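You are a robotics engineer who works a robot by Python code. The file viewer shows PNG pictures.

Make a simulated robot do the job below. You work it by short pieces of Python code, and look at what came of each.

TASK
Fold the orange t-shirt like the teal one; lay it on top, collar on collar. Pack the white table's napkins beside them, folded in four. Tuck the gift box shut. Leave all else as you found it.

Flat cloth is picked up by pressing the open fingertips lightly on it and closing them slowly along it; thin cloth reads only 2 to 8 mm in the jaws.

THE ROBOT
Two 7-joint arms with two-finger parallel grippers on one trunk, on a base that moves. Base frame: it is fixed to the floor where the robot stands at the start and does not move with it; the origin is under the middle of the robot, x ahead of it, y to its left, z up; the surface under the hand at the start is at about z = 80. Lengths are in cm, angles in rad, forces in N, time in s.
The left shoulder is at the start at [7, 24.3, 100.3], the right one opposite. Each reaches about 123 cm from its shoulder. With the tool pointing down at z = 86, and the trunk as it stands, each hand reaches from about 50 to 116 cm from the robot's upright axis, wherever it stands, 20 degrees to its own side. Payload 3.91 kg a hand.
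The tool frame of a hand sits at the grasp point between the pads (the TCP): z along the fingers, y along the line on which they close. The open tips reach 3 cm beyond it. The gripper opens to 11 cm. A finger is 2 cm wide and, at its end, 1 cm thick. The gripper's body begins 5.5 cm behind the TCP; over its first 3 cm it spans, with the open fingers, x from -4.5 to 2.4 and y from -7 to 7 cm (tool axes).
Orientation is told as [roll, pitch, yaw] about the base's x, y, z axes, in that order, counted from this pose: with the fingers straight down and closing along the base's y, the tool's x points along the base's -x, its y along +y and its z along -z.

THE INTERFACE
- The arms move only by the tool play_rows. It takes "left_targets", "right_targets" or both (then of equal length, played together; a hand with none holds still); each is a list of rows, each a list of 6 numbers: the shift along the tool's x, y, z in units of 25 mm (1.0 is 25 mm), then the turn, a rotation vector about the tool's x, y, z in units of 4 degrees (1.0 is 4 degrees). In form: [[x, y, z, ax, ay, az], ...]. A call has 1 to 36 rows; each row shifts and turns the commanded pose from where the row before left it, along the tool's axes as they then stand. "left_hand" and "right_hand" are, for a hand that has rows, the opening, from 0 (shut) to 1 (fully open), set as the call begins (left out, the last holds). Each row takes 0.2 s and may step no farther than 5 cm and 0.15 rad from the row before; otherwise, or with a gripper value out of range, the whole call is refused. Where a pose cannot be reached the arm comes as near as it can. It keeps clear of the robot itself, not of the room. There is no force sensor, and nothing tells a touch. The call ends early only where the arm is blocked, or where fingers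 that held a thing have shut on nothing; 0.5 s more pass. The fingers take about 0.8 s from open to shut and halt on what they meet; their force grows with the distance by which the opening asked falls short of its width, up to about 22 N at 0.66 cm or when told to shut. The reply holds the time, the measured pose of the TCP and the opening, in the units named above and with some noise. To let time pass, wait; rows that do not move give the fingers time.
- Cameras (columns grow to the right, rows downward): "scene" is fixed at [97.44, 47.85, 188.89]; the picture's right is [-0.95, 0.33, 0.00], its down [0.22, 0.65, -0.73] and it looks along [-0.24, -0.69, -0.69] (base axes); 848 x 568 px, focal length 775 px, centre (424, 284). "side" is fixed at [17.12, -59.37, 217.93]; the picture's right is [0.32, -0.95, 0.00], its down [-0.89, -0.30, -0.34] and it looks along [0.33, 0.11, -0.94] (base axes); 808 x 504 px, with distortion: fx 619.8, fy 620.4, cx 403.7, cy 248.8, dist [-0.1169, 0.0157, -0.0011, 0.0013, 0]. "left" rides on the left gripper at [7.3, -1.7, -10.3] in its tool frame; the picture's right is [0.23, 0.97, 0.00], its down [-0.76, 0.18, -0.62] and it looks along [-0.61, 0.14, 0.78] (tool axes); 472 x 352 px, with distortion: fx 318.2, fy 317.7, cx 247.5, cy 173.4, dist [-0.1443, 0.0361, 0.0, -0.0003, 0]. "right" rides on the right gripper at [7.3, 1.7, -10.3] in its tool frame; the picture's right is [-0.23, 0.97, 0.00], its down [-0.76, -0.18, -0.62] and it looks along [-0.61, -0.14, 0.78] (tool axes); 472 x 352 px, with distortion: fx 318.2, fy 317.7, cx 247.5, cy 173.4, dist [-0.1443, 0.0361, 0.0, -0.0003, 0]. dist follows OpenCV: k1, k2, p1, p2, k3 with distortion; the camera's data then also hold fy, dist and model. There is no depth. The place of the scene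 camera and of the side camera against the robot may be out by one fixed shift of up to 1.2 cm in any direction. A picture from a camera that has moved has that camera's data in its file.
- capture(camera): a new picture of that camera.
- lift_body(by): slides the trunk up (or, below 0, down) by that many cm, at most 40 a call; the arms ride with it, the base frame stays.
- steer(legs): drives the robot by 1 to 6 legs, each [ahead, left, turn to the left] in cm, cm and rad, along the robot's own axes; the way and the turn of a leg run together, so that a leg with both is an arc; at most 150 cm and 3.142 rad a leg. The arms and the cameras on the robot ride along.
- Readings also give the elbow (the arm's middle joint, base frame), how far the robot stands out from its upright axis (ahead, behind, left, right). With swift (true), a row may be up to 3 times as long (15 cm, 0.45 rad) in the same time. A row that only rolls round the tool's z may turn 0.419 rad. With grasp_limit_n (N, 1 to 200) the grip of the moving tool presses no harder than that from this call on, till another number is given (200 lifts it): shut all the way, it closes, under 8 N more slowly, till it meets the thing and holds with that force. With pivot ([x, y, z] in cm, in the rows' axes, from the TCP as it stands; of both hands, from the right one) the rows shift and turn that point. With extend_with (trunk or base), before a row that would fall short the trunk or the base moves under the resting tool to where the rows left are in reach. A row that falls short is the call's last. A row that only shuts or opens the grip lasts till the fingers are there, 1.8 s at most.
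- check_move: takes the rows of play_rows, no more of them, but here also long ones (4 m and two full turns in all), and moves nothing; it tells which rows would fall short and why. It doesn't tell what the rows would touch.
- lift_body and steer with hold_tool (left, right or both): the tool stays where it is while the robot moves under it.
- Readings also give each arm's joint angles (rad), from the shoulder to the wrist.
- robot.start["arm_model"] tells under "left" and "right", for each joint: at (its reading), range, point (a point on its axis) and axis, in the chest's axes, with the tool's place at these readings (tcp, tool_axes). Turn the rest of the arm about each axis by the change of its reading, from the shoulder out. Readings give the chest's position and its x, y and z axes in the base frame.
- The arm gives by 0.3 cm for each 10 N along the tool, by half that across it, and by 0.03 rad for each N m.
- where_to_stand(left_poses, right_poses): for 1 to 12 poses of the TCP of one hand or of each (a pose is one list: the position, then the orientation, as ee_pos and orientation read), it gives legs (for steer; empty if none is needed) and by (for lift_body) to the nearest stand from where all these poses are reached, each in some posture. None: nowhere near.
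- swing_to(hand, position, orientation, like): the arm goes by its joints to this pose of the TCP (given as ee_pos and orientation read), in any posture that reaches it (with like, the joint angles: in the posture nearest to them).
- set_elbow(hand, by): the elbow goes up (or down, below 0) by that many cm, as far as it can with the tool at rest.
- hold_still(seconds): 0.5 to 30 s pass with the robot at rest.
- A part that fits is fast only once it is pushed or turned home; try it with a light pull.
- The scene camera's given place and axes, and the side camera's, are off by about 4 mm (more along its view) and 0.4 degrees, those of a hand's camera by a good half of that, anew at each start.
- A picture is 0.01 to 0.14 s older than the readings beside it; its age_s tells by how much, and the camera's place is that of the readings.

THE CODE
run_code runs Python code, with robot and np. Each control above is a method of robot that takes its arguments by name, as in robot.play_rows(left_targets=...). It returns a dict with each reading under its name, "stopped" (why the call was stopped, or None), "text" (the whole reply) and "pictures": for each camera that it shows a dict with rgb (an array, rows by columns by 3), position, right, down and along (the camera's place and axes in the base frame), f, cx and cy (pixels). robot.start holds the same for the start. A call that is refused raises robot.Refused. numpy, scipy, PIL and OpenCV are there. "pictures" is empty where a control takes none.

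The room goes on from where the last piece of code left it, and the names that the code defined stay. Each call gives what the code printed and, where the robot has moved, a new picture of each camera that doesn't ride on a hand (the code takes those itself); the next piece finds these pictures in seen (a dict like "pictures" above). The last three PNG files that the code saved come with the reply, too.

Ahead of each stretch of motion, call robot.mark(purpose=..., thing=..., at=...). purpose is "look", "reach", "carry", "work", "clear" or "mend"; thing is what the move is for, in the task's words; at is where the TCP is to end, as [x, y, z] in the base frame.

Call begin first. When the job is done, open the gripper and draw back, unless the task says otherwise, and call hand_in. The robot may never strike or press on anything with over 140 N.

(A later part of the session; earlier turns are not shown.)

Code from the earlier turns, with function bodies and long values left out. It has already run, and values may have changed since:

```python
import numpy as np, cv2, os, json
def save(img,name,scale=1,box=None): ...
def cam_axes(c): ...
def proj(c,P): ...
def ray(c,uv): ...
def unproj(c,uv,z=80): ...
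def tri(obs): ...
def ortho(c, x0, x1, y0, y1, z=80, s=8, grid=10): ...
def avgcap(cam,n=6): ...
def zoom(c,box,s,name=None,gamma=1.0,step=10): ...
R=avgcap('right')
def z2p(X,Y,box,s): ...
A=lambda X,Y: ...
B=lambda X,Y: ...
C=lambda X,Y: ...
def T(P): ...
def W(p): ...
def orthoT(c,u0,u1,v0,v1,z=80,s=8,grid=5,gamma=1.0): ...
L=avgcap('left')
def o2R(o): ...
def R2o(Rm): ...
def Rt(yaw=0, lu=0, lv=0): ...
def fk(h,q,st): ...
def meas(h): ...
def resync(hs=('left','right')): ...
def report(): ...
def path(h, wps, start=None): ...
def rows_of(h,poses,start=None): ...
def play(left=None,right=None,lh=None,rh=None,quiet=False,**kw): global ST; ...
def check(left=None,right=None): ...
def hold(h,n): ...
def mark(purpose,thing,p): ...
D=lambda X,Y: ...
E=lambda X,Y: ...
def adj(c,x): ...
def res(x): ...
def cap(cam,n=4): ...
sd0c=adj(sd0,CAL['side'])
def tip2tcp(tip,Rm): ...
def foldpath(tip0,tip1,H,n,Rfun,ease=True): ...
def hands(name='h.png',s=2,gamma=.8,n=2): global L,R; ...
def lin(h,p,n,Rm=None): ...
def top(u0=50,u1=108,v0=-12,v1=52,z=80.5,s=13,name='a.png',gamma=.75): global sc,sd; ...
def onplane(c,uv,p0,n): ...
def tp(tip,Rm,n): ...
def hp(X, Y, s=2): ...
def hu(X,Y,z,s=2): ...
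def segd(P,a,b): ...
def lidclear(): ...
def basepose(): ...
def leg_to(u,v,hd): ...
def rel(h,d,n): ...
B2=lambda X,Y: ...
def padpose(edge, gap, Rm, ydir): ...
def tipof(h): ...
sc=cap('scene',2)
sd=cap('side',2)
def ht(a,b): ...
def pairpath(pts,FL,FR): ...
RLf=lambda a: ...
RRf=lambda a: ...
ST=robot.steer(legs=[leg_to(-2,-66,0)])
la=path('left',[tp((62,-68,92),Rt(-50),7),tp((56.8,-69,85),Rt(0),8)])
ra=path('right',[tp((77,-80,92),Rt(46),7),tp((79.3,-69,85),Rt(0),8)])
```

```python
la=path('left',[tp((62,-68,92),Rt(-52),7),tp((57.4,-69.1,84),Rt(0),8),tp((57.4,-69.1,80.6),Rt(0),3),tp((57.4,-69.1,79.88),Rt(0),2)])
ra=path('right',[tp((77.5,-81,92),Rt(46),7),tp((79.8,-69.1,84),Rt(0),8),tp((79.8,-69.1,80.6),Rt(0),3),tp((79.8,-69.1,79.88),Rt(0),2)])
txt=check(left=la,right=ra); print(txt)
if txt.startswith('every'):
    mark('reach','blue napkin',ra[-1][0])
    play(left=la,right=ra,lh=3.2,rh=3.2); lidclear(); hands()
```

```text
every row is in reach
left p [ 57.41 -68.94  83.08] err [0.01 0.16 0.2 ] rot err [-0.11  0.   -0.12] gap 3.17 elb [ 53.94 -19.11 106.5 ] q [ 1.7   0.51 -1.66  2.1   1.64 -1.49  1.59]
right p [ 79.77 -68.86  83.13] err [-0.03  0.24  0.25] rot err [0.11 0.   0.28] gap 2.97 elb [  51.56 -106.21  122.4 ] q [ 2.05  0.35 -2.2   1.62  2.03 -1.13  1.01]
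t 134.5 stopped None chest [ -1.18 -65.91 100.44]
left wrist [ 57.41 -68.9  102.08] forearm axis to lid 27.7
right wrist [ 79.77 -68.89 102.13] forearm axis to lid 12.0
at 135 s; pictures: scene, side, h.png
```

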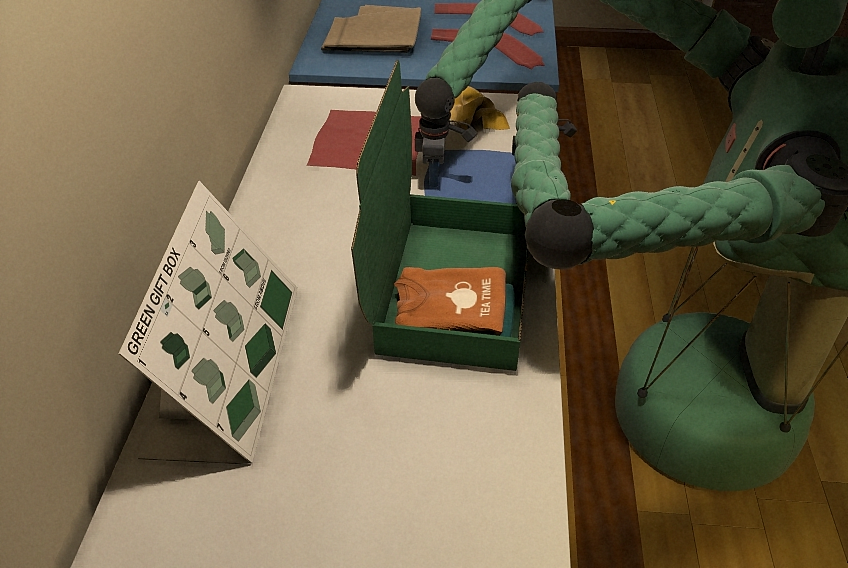

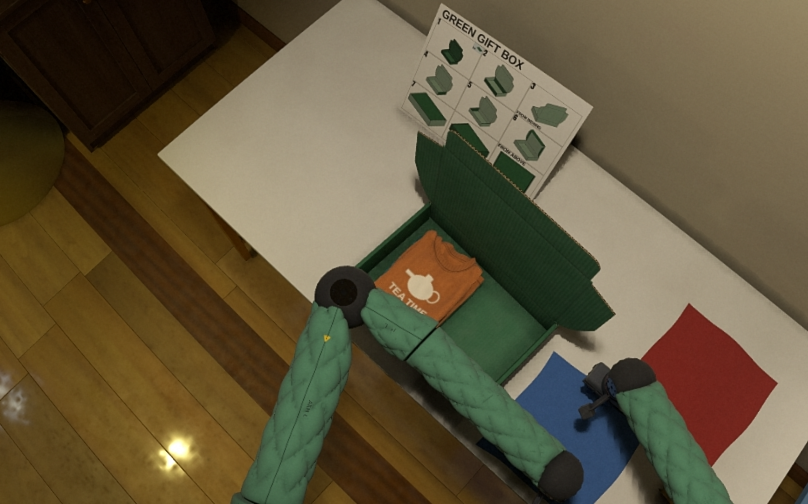

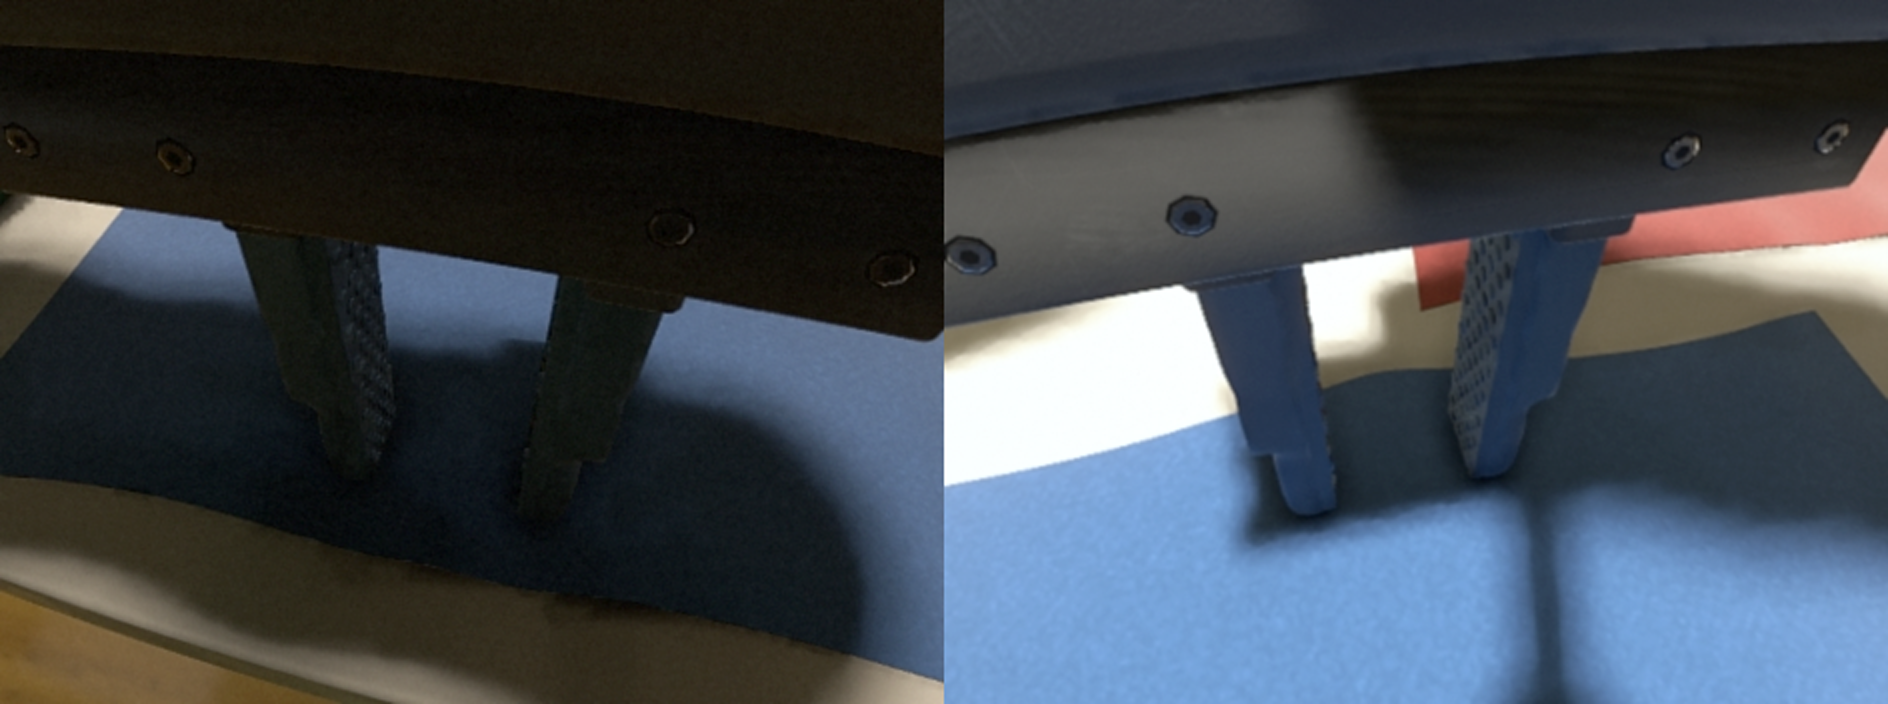

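```python
play(left=hold('left',11),right=hold('right',11),lh=0,rh=0,grasp_limit_n=7); hands(gamma=.6)
```

```text
left p [ 57.44 -68.9   83.08] err [0.04 0.2  0.2 ] rot err [-0.11  0.17 -0.12] gap 0.2 elb [ 53.9  -19.02 106.5 ] q [ 1.7   0.51 -1.66  2.1   1.65 -1.49  1.59]
right p [ 79.8  -68.85  83.13] err [0.   0.25 0.25] rot err [ 0.   -0.11  0.22] gap 0.23 elb [  51.56 -106.21  122.3 ] q [ 2.05  0.35 -2.2   1.62  2.03 -1.13  1.02]
t 138.9 stopped None chest [ -1.18 -65.91 100.43]
at 139 s; pictures: scene, side, h.png
```

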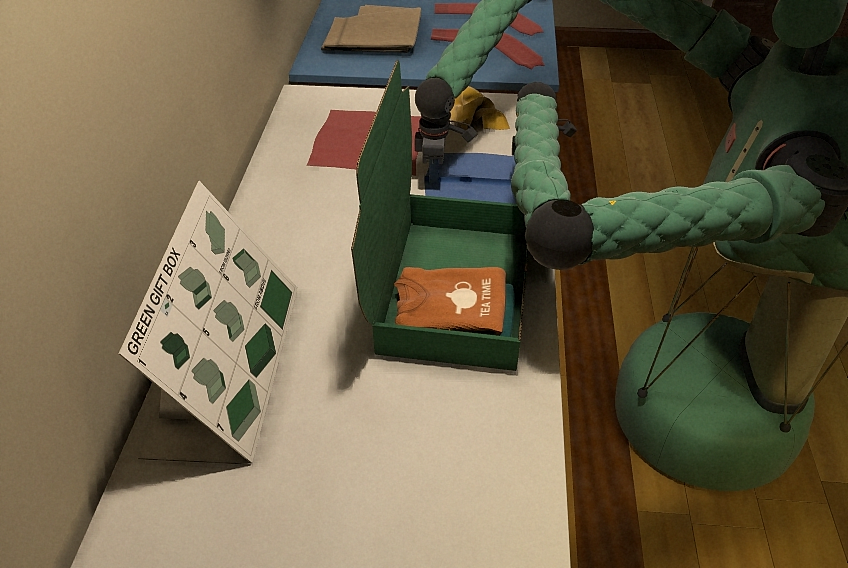

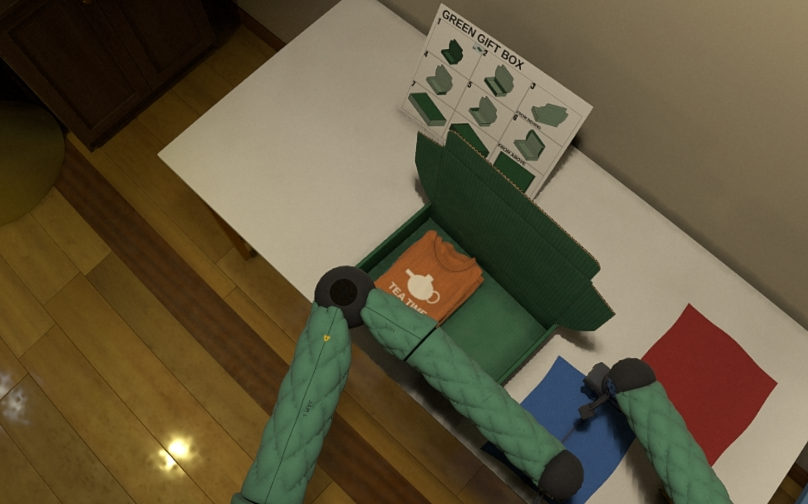

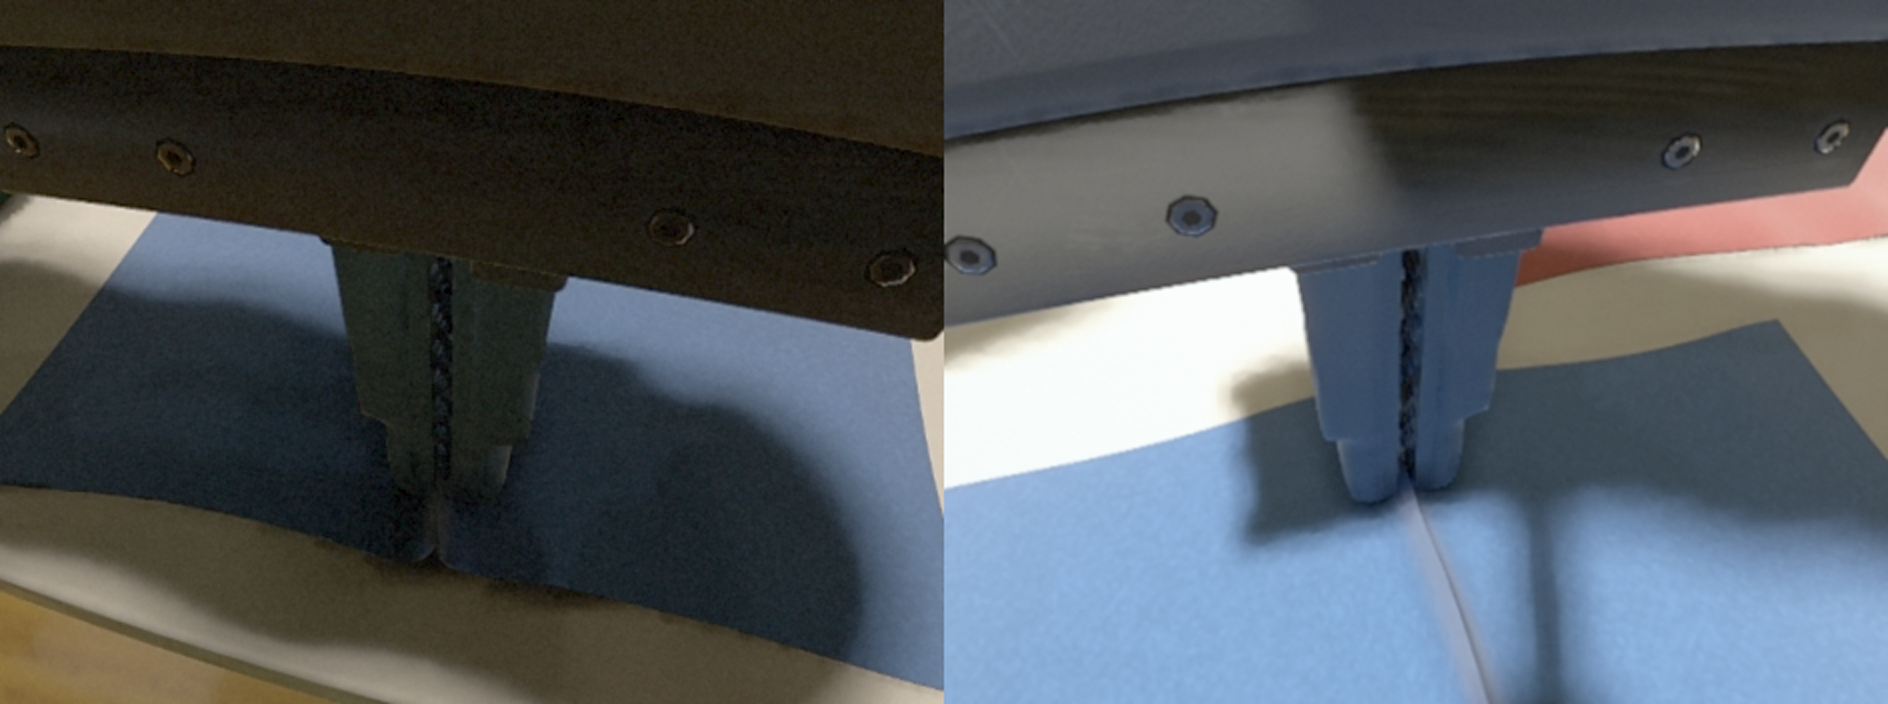

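```python
mark('work','blue napkin',(68.6,-80,84))
la=hold('left',1)+path('left',[tp((57.4,-68.6,87),Rt(0),5),tp((57.4,-67.5,94.2),Rt(0),6)])
ra=hold('right',1)+path('right',[tp((79.8,-68.6,87),Rt(0),5),tp((79.8,-67.5,94.2),Rt(0),6)])
play(left=la,right=ra,lh=0,rh=0,grasp_limit_n=20); hands(gamma=.6)
def zo(name='a.png',a=(400,60,570,230),b=(470,320,740,504)):
    global sc,sd
    sc=cap('scene',2); sd=cap('side',2)
    i1=zoom(sc,a,4,None,.65); i2=zoom(sd,b,4,None,.65); h=max(i1.shape[0],i2.shape[0])
    save(np.hstack([np.pad(i,((0,h-i.shape[0]),(0,0),(0,0))) for i in(i1,i2)]),name)
zo()
```

```text
left p [ 57.47 -67.36  97.05] err [ 0.07  0.14 -0.15] rot err [-0.11  0.11 -0.12] gap 0.2 elb [ 51.63 -17.62 114.  ] q [ 1.85  0.54 -1.54  2.07  1.86 -1.6   1.55]
right p [ 79.8  -67.43  97.14] err [-0.    0.07 -0.06] rot err [ 0.   -0.11  0.22] gap 0.2 elb [  48.56 -106.12  127.9 ] q [ 2.16  0.35 -2.11  1.56  2.14 -1.3   0.97]
t 142.4 stopped None chest [ -1.11 -65.9  100.33]
at 143 s; pictures: scene, side, h.png, a.png
```

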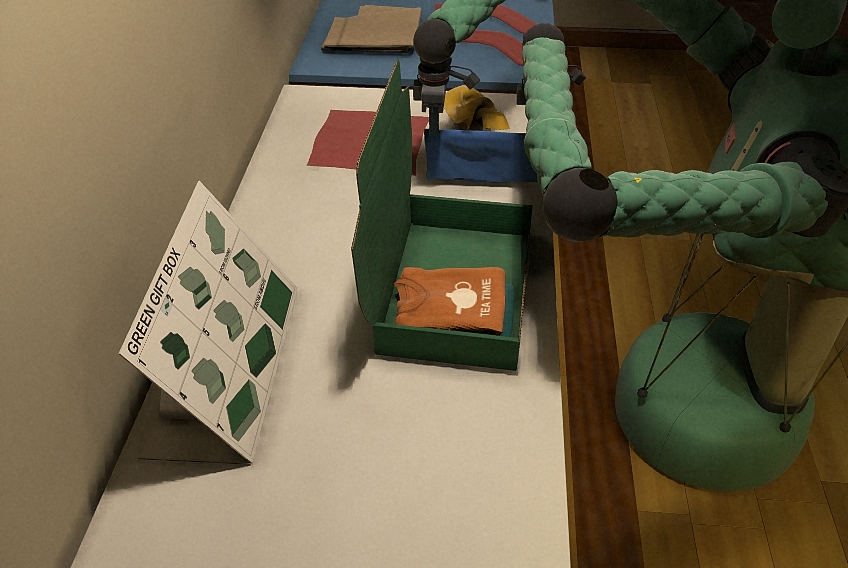

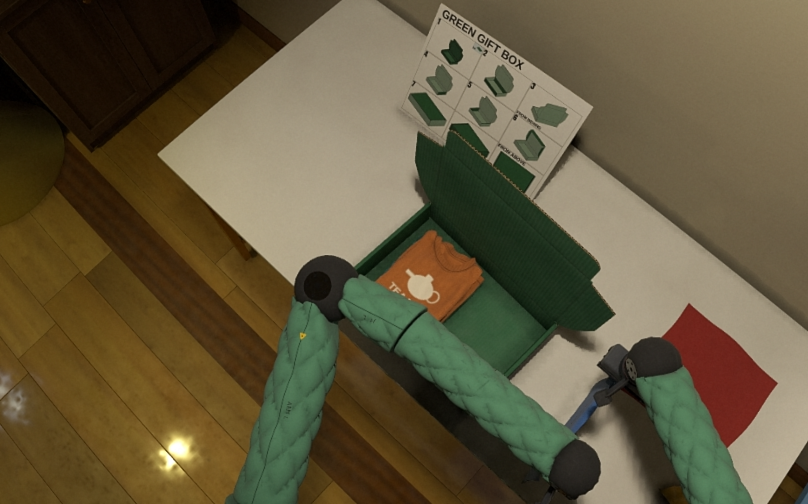

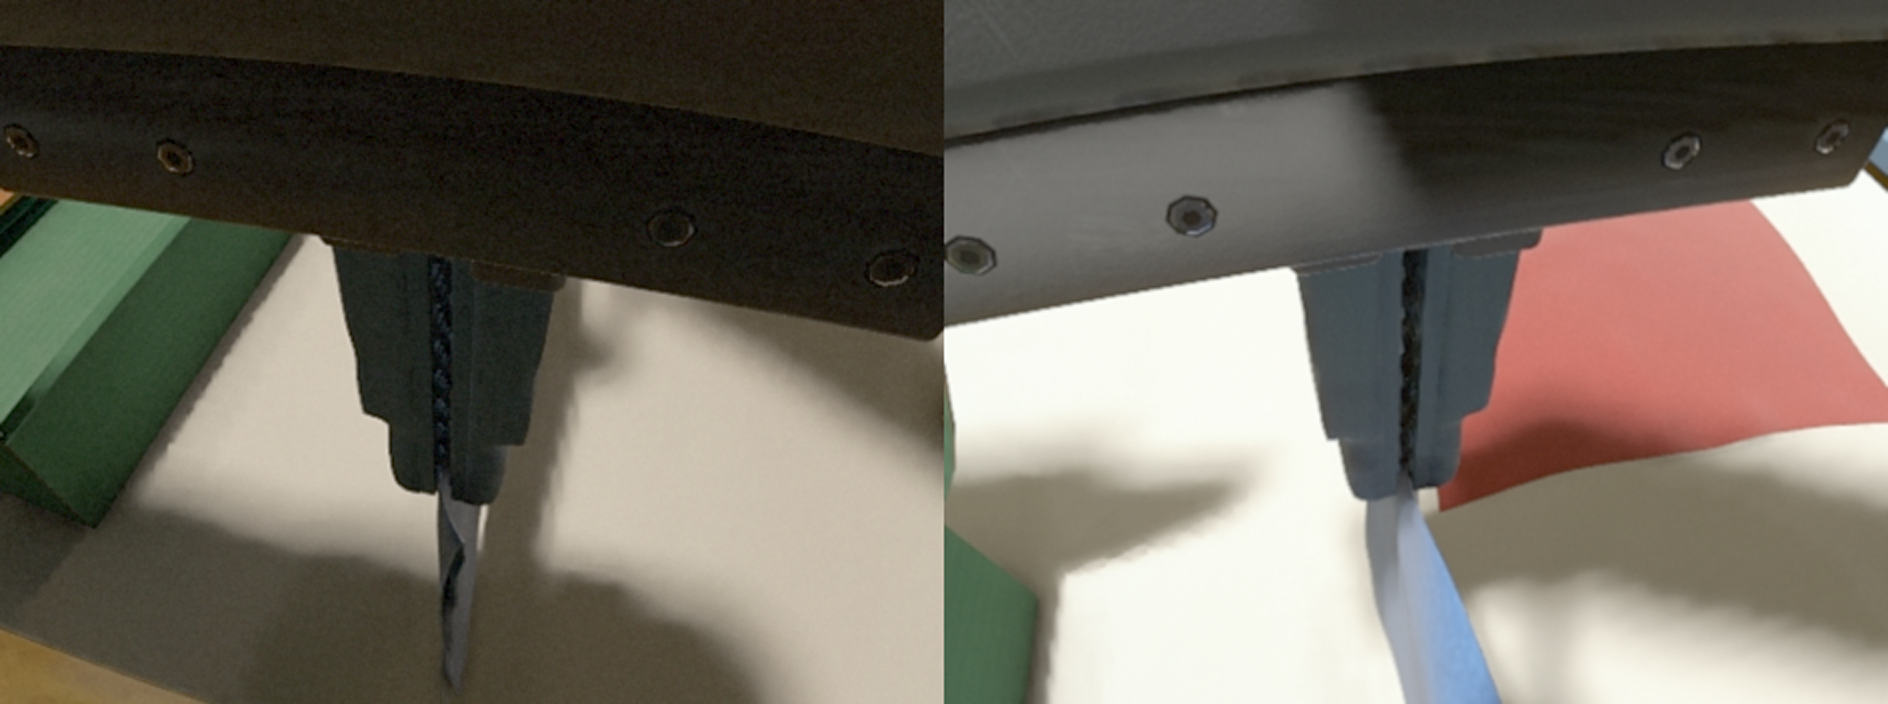

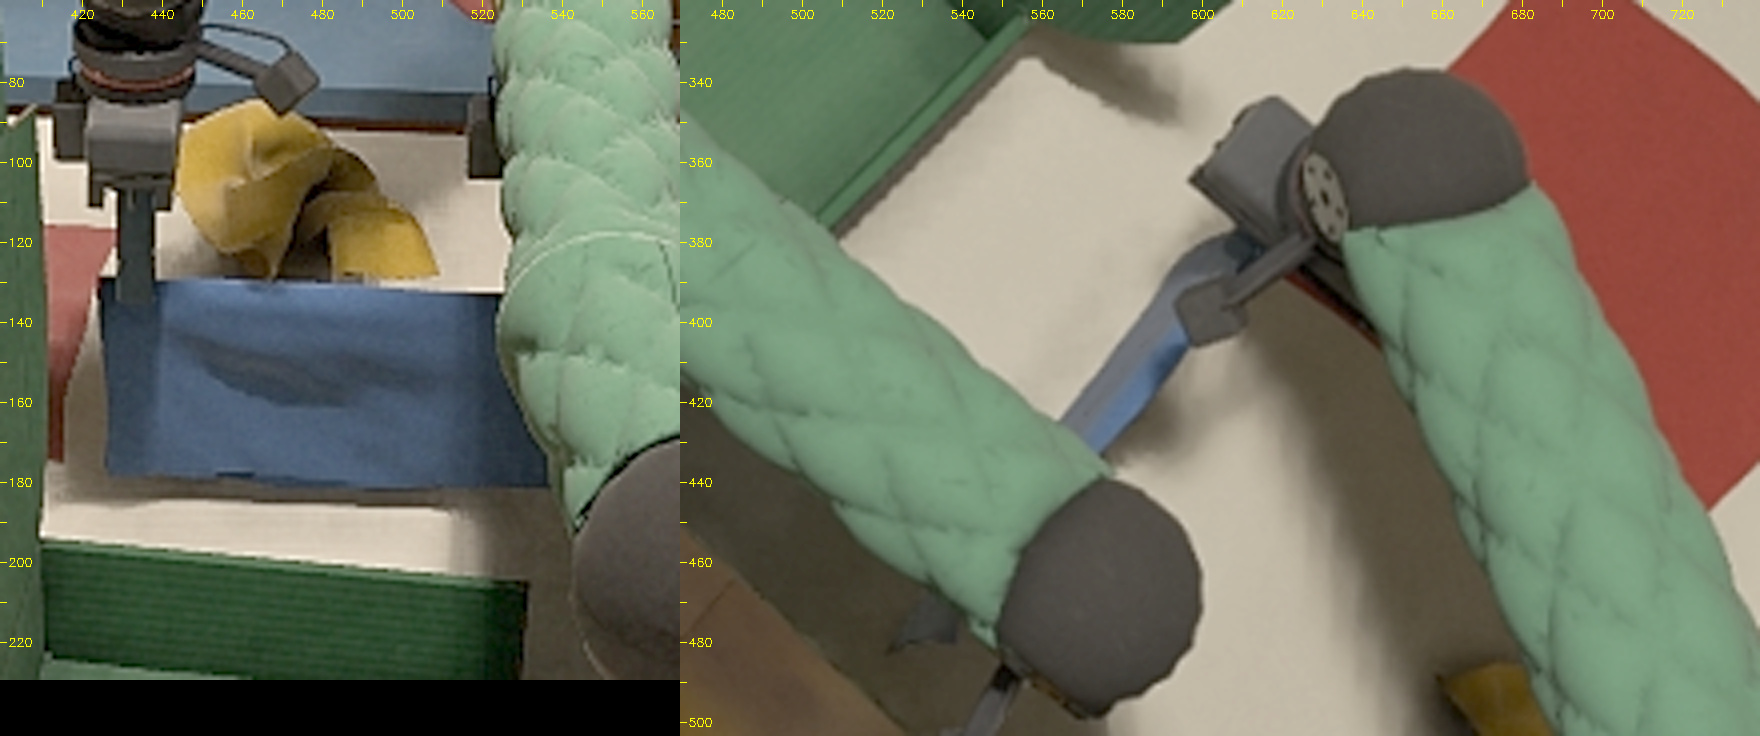

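```python
def lay_v(uL,uR,v0,lean=20):
    pts=[((v0-1.0,91.8),3,3),((v0-4,90.2),7,3),((v0-9,85.3),14,4),((v0-12.8,81.0),lean,4)]
    return (path('left',[tp((uL,v,z),Rt(0,0,-a),n) for (v,z),a,n in pts]),path('right',[tp((uR,v,z),Rt(0,0,-a),n) for (v,z),a,n in pts]))
la,ra=lay_v(57.5,79.9,-67.5)
txt=check(left=la,right=ra); print(txt)
if txt.startswith('every'):
    play(left=la,right=ra); hands(gamma=.6)
    la=path('left',[tp((57.5,-80.5,81.1),Rt(0,0,-20),2),tp((57.5,-82.3,81.6),Rt(0,0,-14),3),tp((57.5,-82.5,85),Rt(-12,0,-6),3),tp((61,-74,89),Rt(-52,0,3),6),tp((67,-69.5,88),Rt(-90,0,10),6)])
    ra=path('right',[tp((79.9,-80.5,81.1),Rt(0,0,-20),2),tp((79.9,-82.3,81.6),Rt(0,0,-14),3),tp((79.9,-83,85),Rt(12,0,-10),3),tp((77,-84,89),Rt(52,0,-10),6),tp((70,-81.5,88),Rt(90,0,-10),6)])
    print(check(left=la,right=ra))
    print(check(left=la+path('left',[tp((68.5,-70.2,80.2),Rt(-90,0,10),6)],start=la[-1]),right=ra+path('right',[tp((68.5,-79.3,80.2),Rt(90,0,-10),6)],start=ra[-1])))
```

```text
every row is in reach
left p [ 57.54 -81.44  83.7 ] err [ 0.04 -0.11 -0.12] rot err [-0.29 -0.17  0.11] gap 0.2 elb [ 58.04 -38.41 111.5 ] q [ 1.79  0.14 -1.75  1.84  1.76 -1.72  1.68]
right p [ 79.89 -81.28  83.67] err [-0.01  0.04 -0.15] rot err [-0.    0.   -0.01] gap 0.2 elb [  45.47 -122.28  116.1 ] q [ 1.98  0.68 -2.11  1.7   2.11 -1.01  0.77]
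t 146.8 stopped None chest [ -1.09 -66.21 100.39]
every row is in reach
every row is in reach
at 147 s; pictures: scene, side, h.png
```

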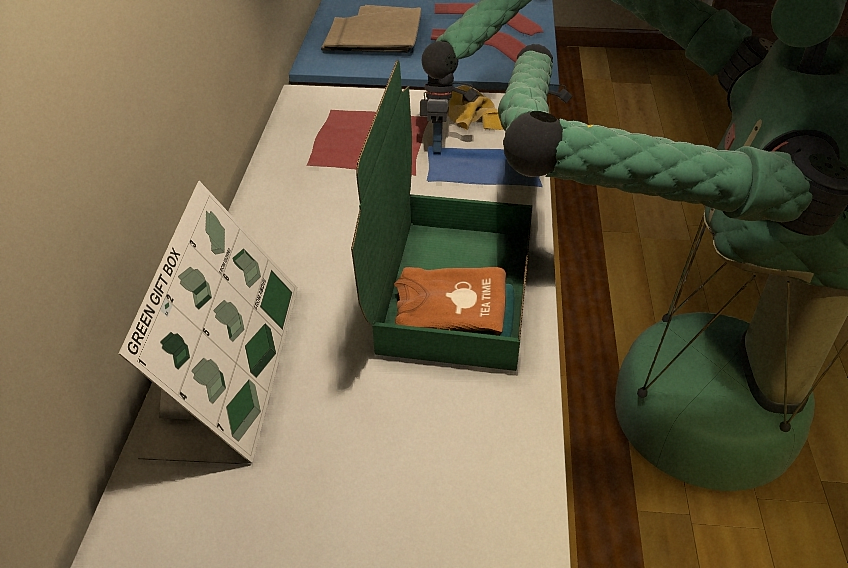

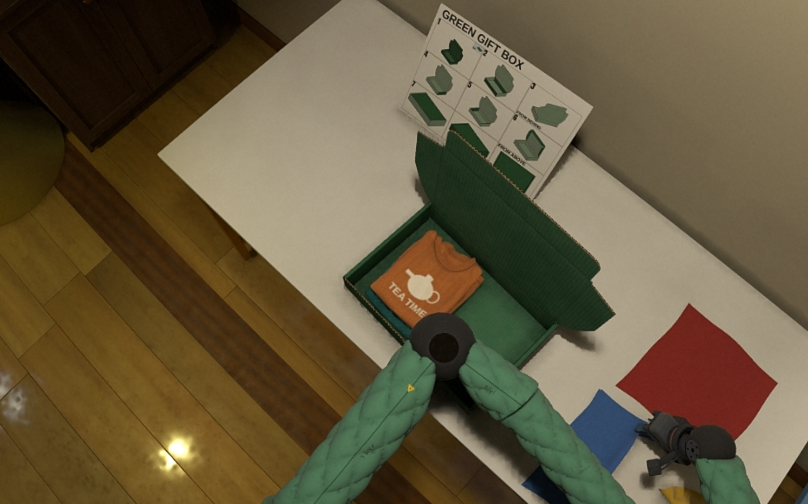

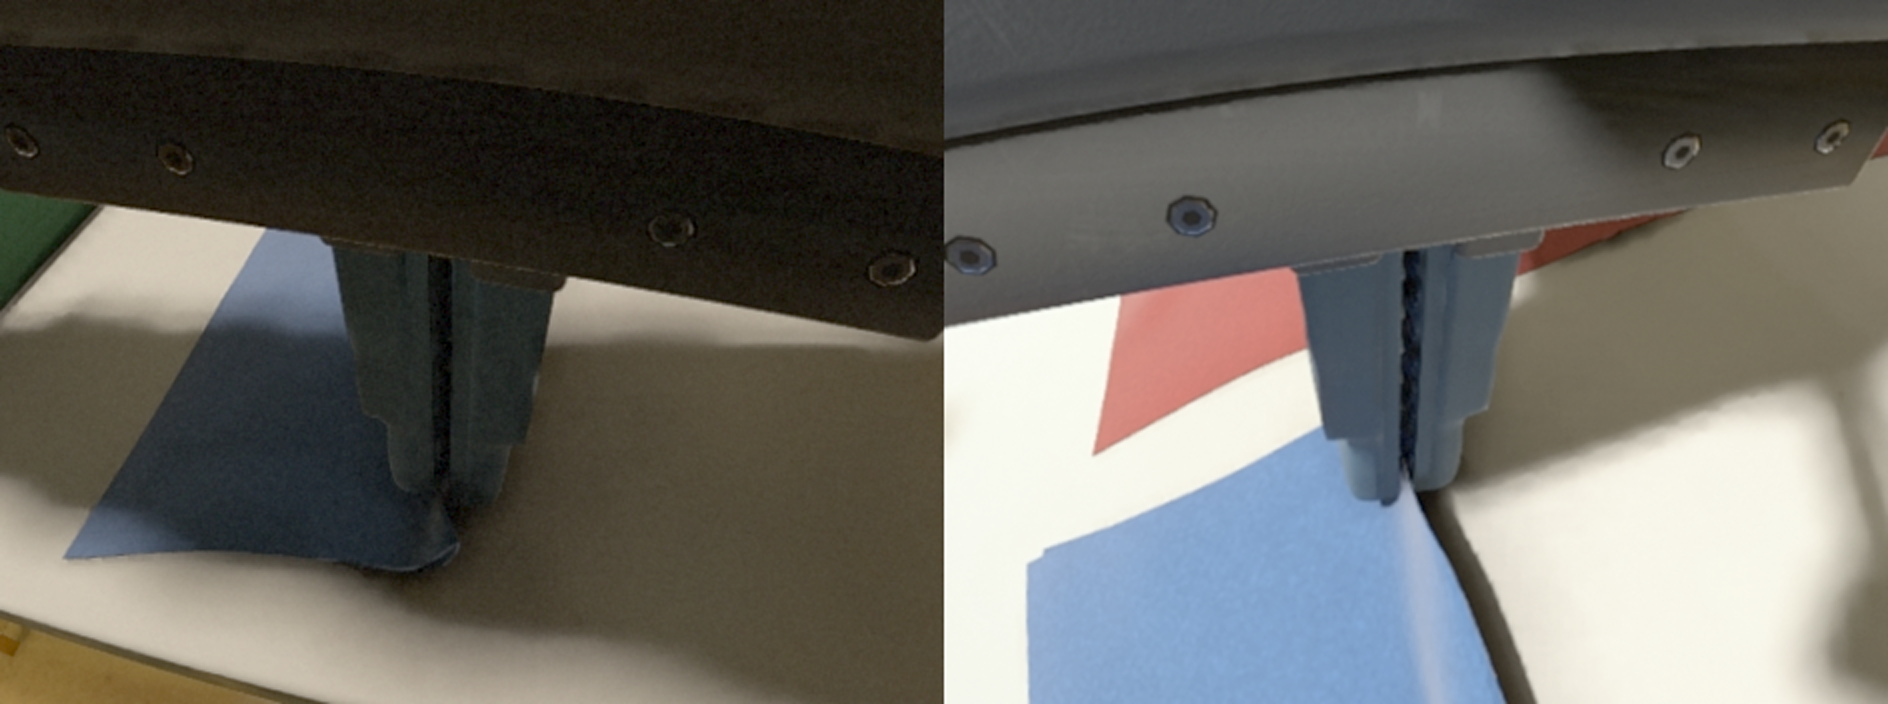

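```python
mark('clear','blue napkin',la[7][0])
play(left=la[:8],right=ra[:8],lh=1.6,rh=1.6,grasp_limit_n=200,quiet=True)
mark('reach','blue napkin',(68.5,-75,83.2))
play(left=la[8:],right=ra[8:],lh=3.6,rh=3.6); hands(gamma=.6)
save(np.hstack([orthoT(L,50,88,-92,-60,z=80.2,s=22,grid=2,gamma=.6),orthoT(R,50,88,-92,-60,z=80.2,s=22,grid=2,gamma=.9)]),'c.png')
zo()
```

```text
left p [ 67.06 -68.89  90.81] err [ 0.06  0.09 -0.14] rot err [-0.31  0.11 -0.21] gap 3.6 elb [ 53.39 -17.39 103.8 ] q [ 1.63  0.54 -1.45  1.91  1.7  -1.51 -0.19]
right p [ 70.03 -81.98  90.88] err [ 0.03  0.04 -0.07] rot err [-0.09 -0.    0.18] gap 3.6 elb [  41.35 -126.3   117.4 ] q [ 2.03  0.79 -1.96  1.93  1.94 -1.26 -0.54]
t 153.0 stopped None chest [ -1.13 -66.04 100.42]
at 153 s; pictures: scene, side, h.png, c.png, a.png
```

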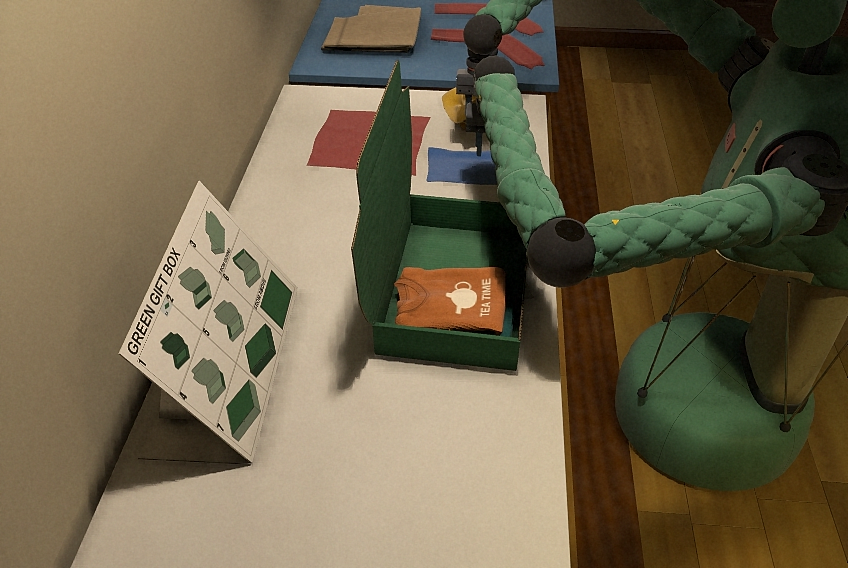

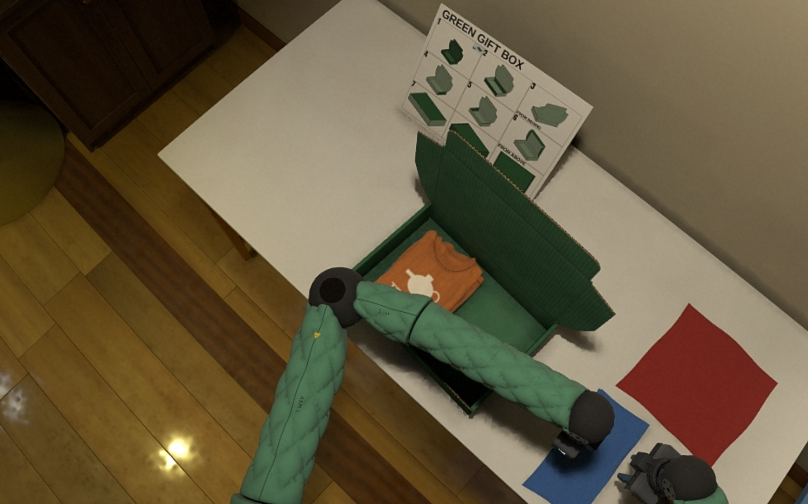

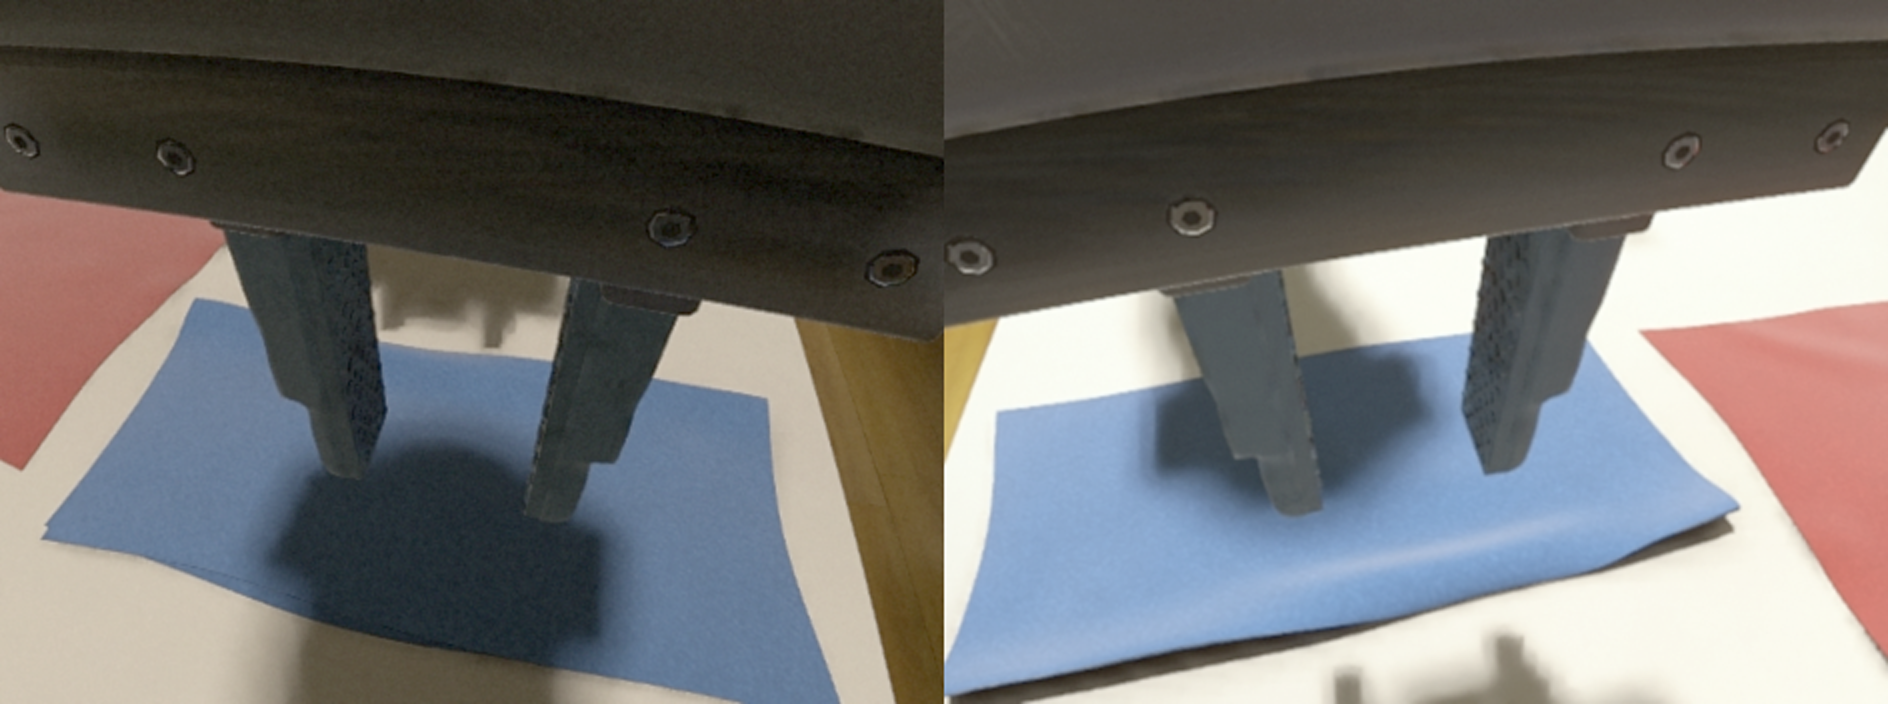

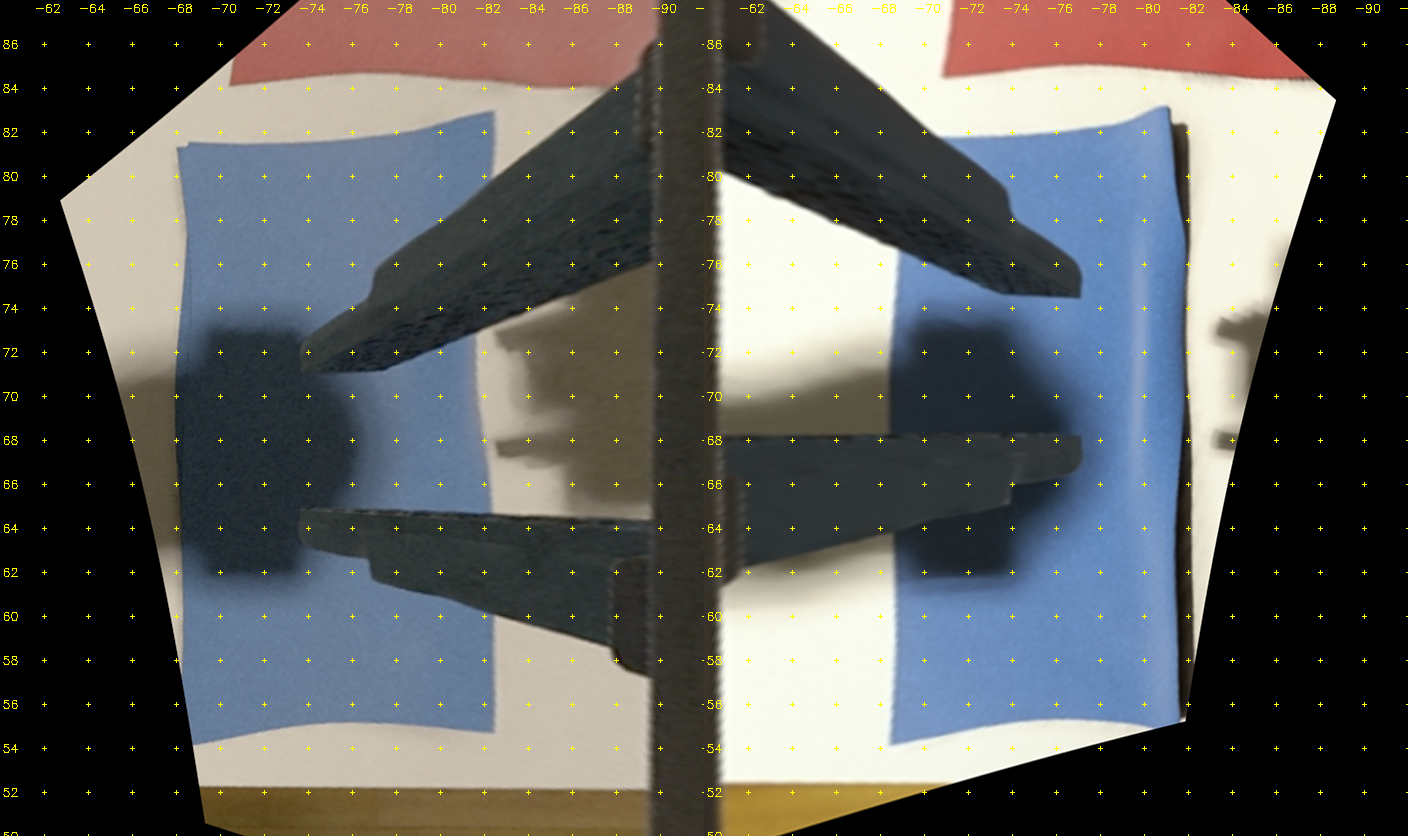

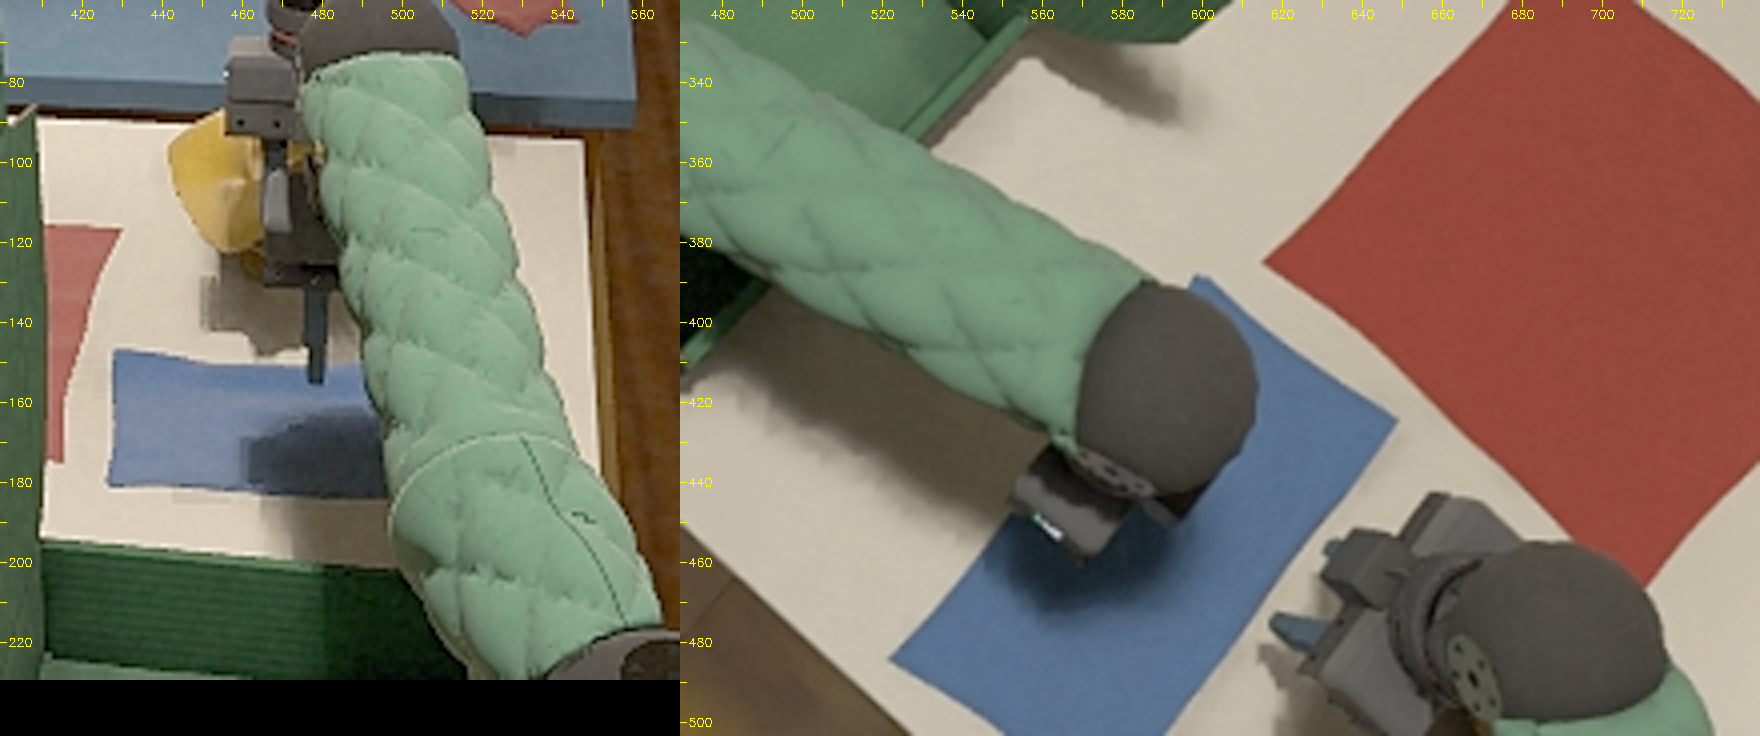

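```python
NL=Rt(-88,0,8); NR=Rt(92,0,-8)
la=path('left',[tp((68.2,-70.3,83),NL,4),tp((68.2,-70.4,80.9),NL,2),tp((68.2,-70.4,80.15),NL,2)])
ra=path('right',[tp((68.7,-79.7,83),NR,4),tp((68.7,-79.6,80.9),NR,2),tp((68.7,-79.6,80.12),NR,2)])
txt=check(left=la,right=ra); print(txt)
if txt.startswith('every'):
    play(left=la,right=ra)
    play(left=hold('left',12),right=hold('right',12),lh=0,rh=0,grasp_limit_n=7); hands(gamma=.6)
```

```text
every row is in reach
left p [ 68.23 -69.9   83.25] err [0.03 0.08 0.13] rot err [-0.02 -0.17 -0.01] gap 3.6 elb [ 54.13 -18.81 100.7 ] q [ 1.57  0.51 -1.53  1.89  1.6  -1.47 -0.15]
right p [ 68.7  -79.95  83.26] err [-0.    0.07  0.17] rot err [0.2  0.   0.28] gap 3.6 elb [  43.74 -124.8   115.  ] q [ 1.96  0.74 -2.01  1.98  1.83 -1.18 -0.5 ]
t 154.9 stopped None chest [ -1.16 -66.03 100.44]
left p [ 68.19 -69.92  83.25] err [-0.01  0.06  0.13] rot err [ 0.09 -0.16 -0.01] gap 0.3 elb [ 54.17 -18.9  100.7 ] q [ 1.57  0.51 -1.53  1.89  1.6  -1.47 -0.15]
right p [ 68.74 -79.94  83.25] err [0.04 0.07 0.16] rot err [ 0.2  -0.11  0.09] gap 0.2 elb [  43.83 -124.76  114.9 ] q [ 1.96  0.74 -2.01  1.97  1.83 -1.18 -0.49]
t 159.9 stopped None chest [ -1.2  -66.04 100.42]
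at 160 s; pictures: scene, side, h.png
```

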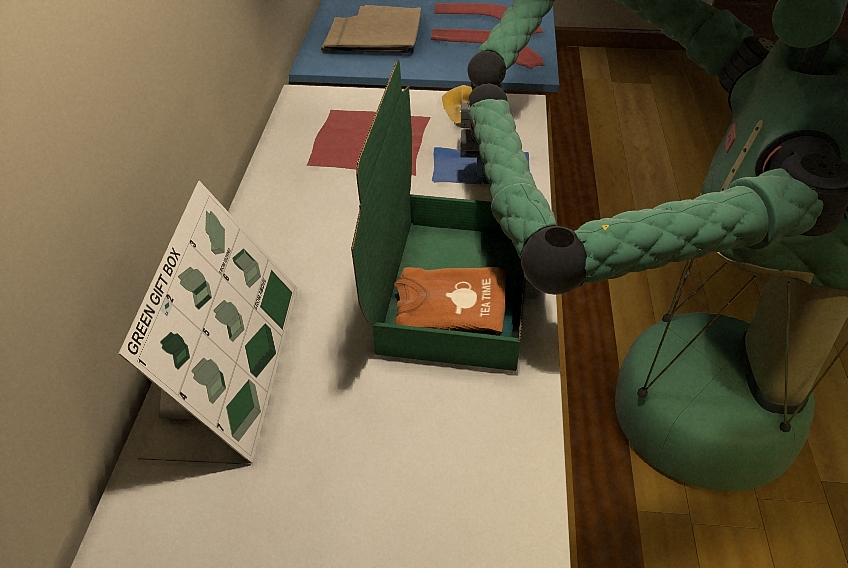

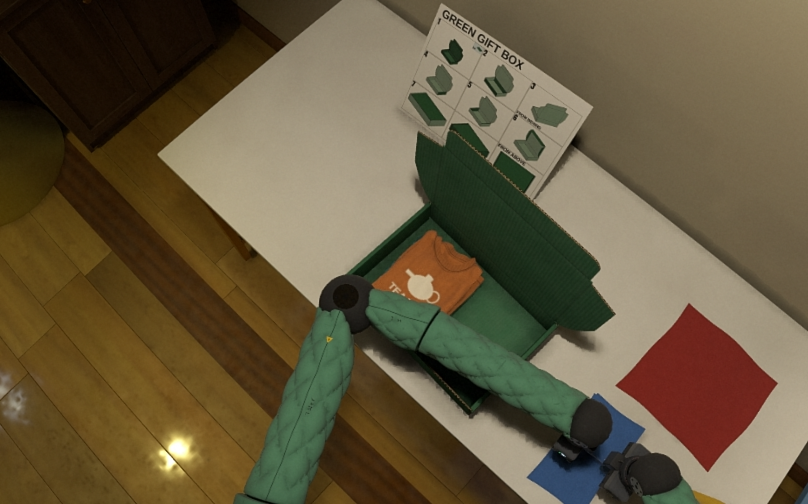

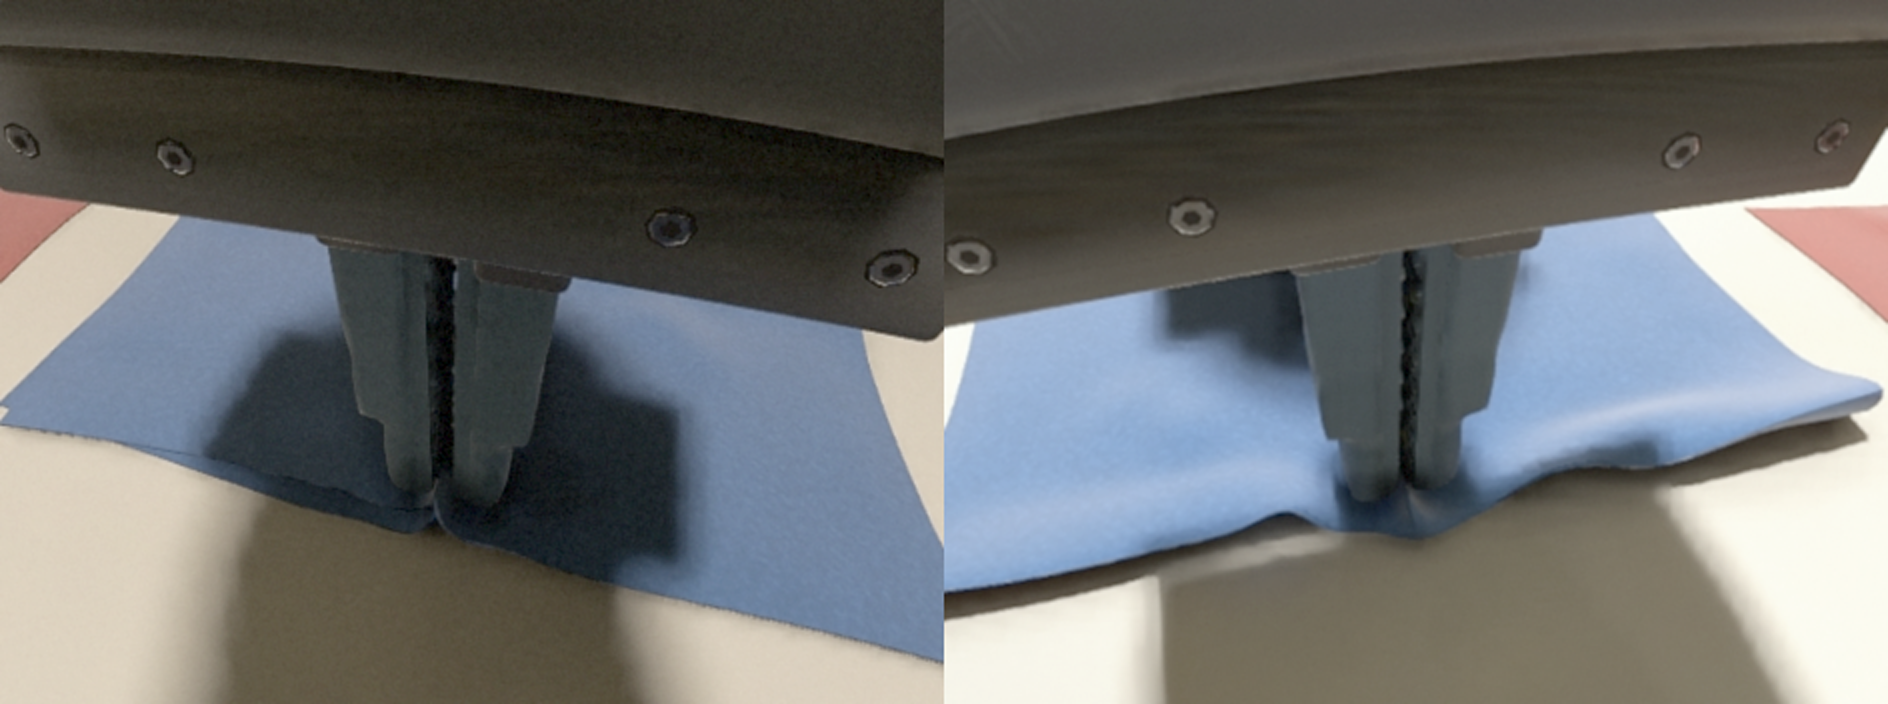

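```python
tL,tR=tipof('left'),tipof('right')
mark('carry','blue napkin',(67,-42,84))
d=np.array([0,0,7.])
play(left=hold('left',2)+path('left',[tp(tL+d,NL,6)]),right=hold('right',2)+path('right',[tp(tR+d,NR,6)]),lh=0,rh=0,grasp_limit_n=20); hands(gamma=.6); zo()
```

```text
left p [ 68.28 -69.88  90.08] err [ 0.08  0.1  -0.04] rot err [ 0.09 -0.16 -0.01] gap 0.3 elb [ 54.12 -19.03 104.4 ] q [ 1.65  0.51 -1.48  1.87  1.69 -1.53 -0.15]
right p [ 68.77 -79.98  90.1 ] err [0.07 0.03 0.01] rot err [0.31 0.01 0.1 ] gap 0.2 elb [  42.34 -125.09  117.7 ] q [ 2.03  0.75 -1.96  1.96  1.91 -1.26 -0.52]
t 162.1 stopped None chest [ -1.11 -66.04 100.24]
at 162 s; pictures: scene, side, h.png, a.png
```

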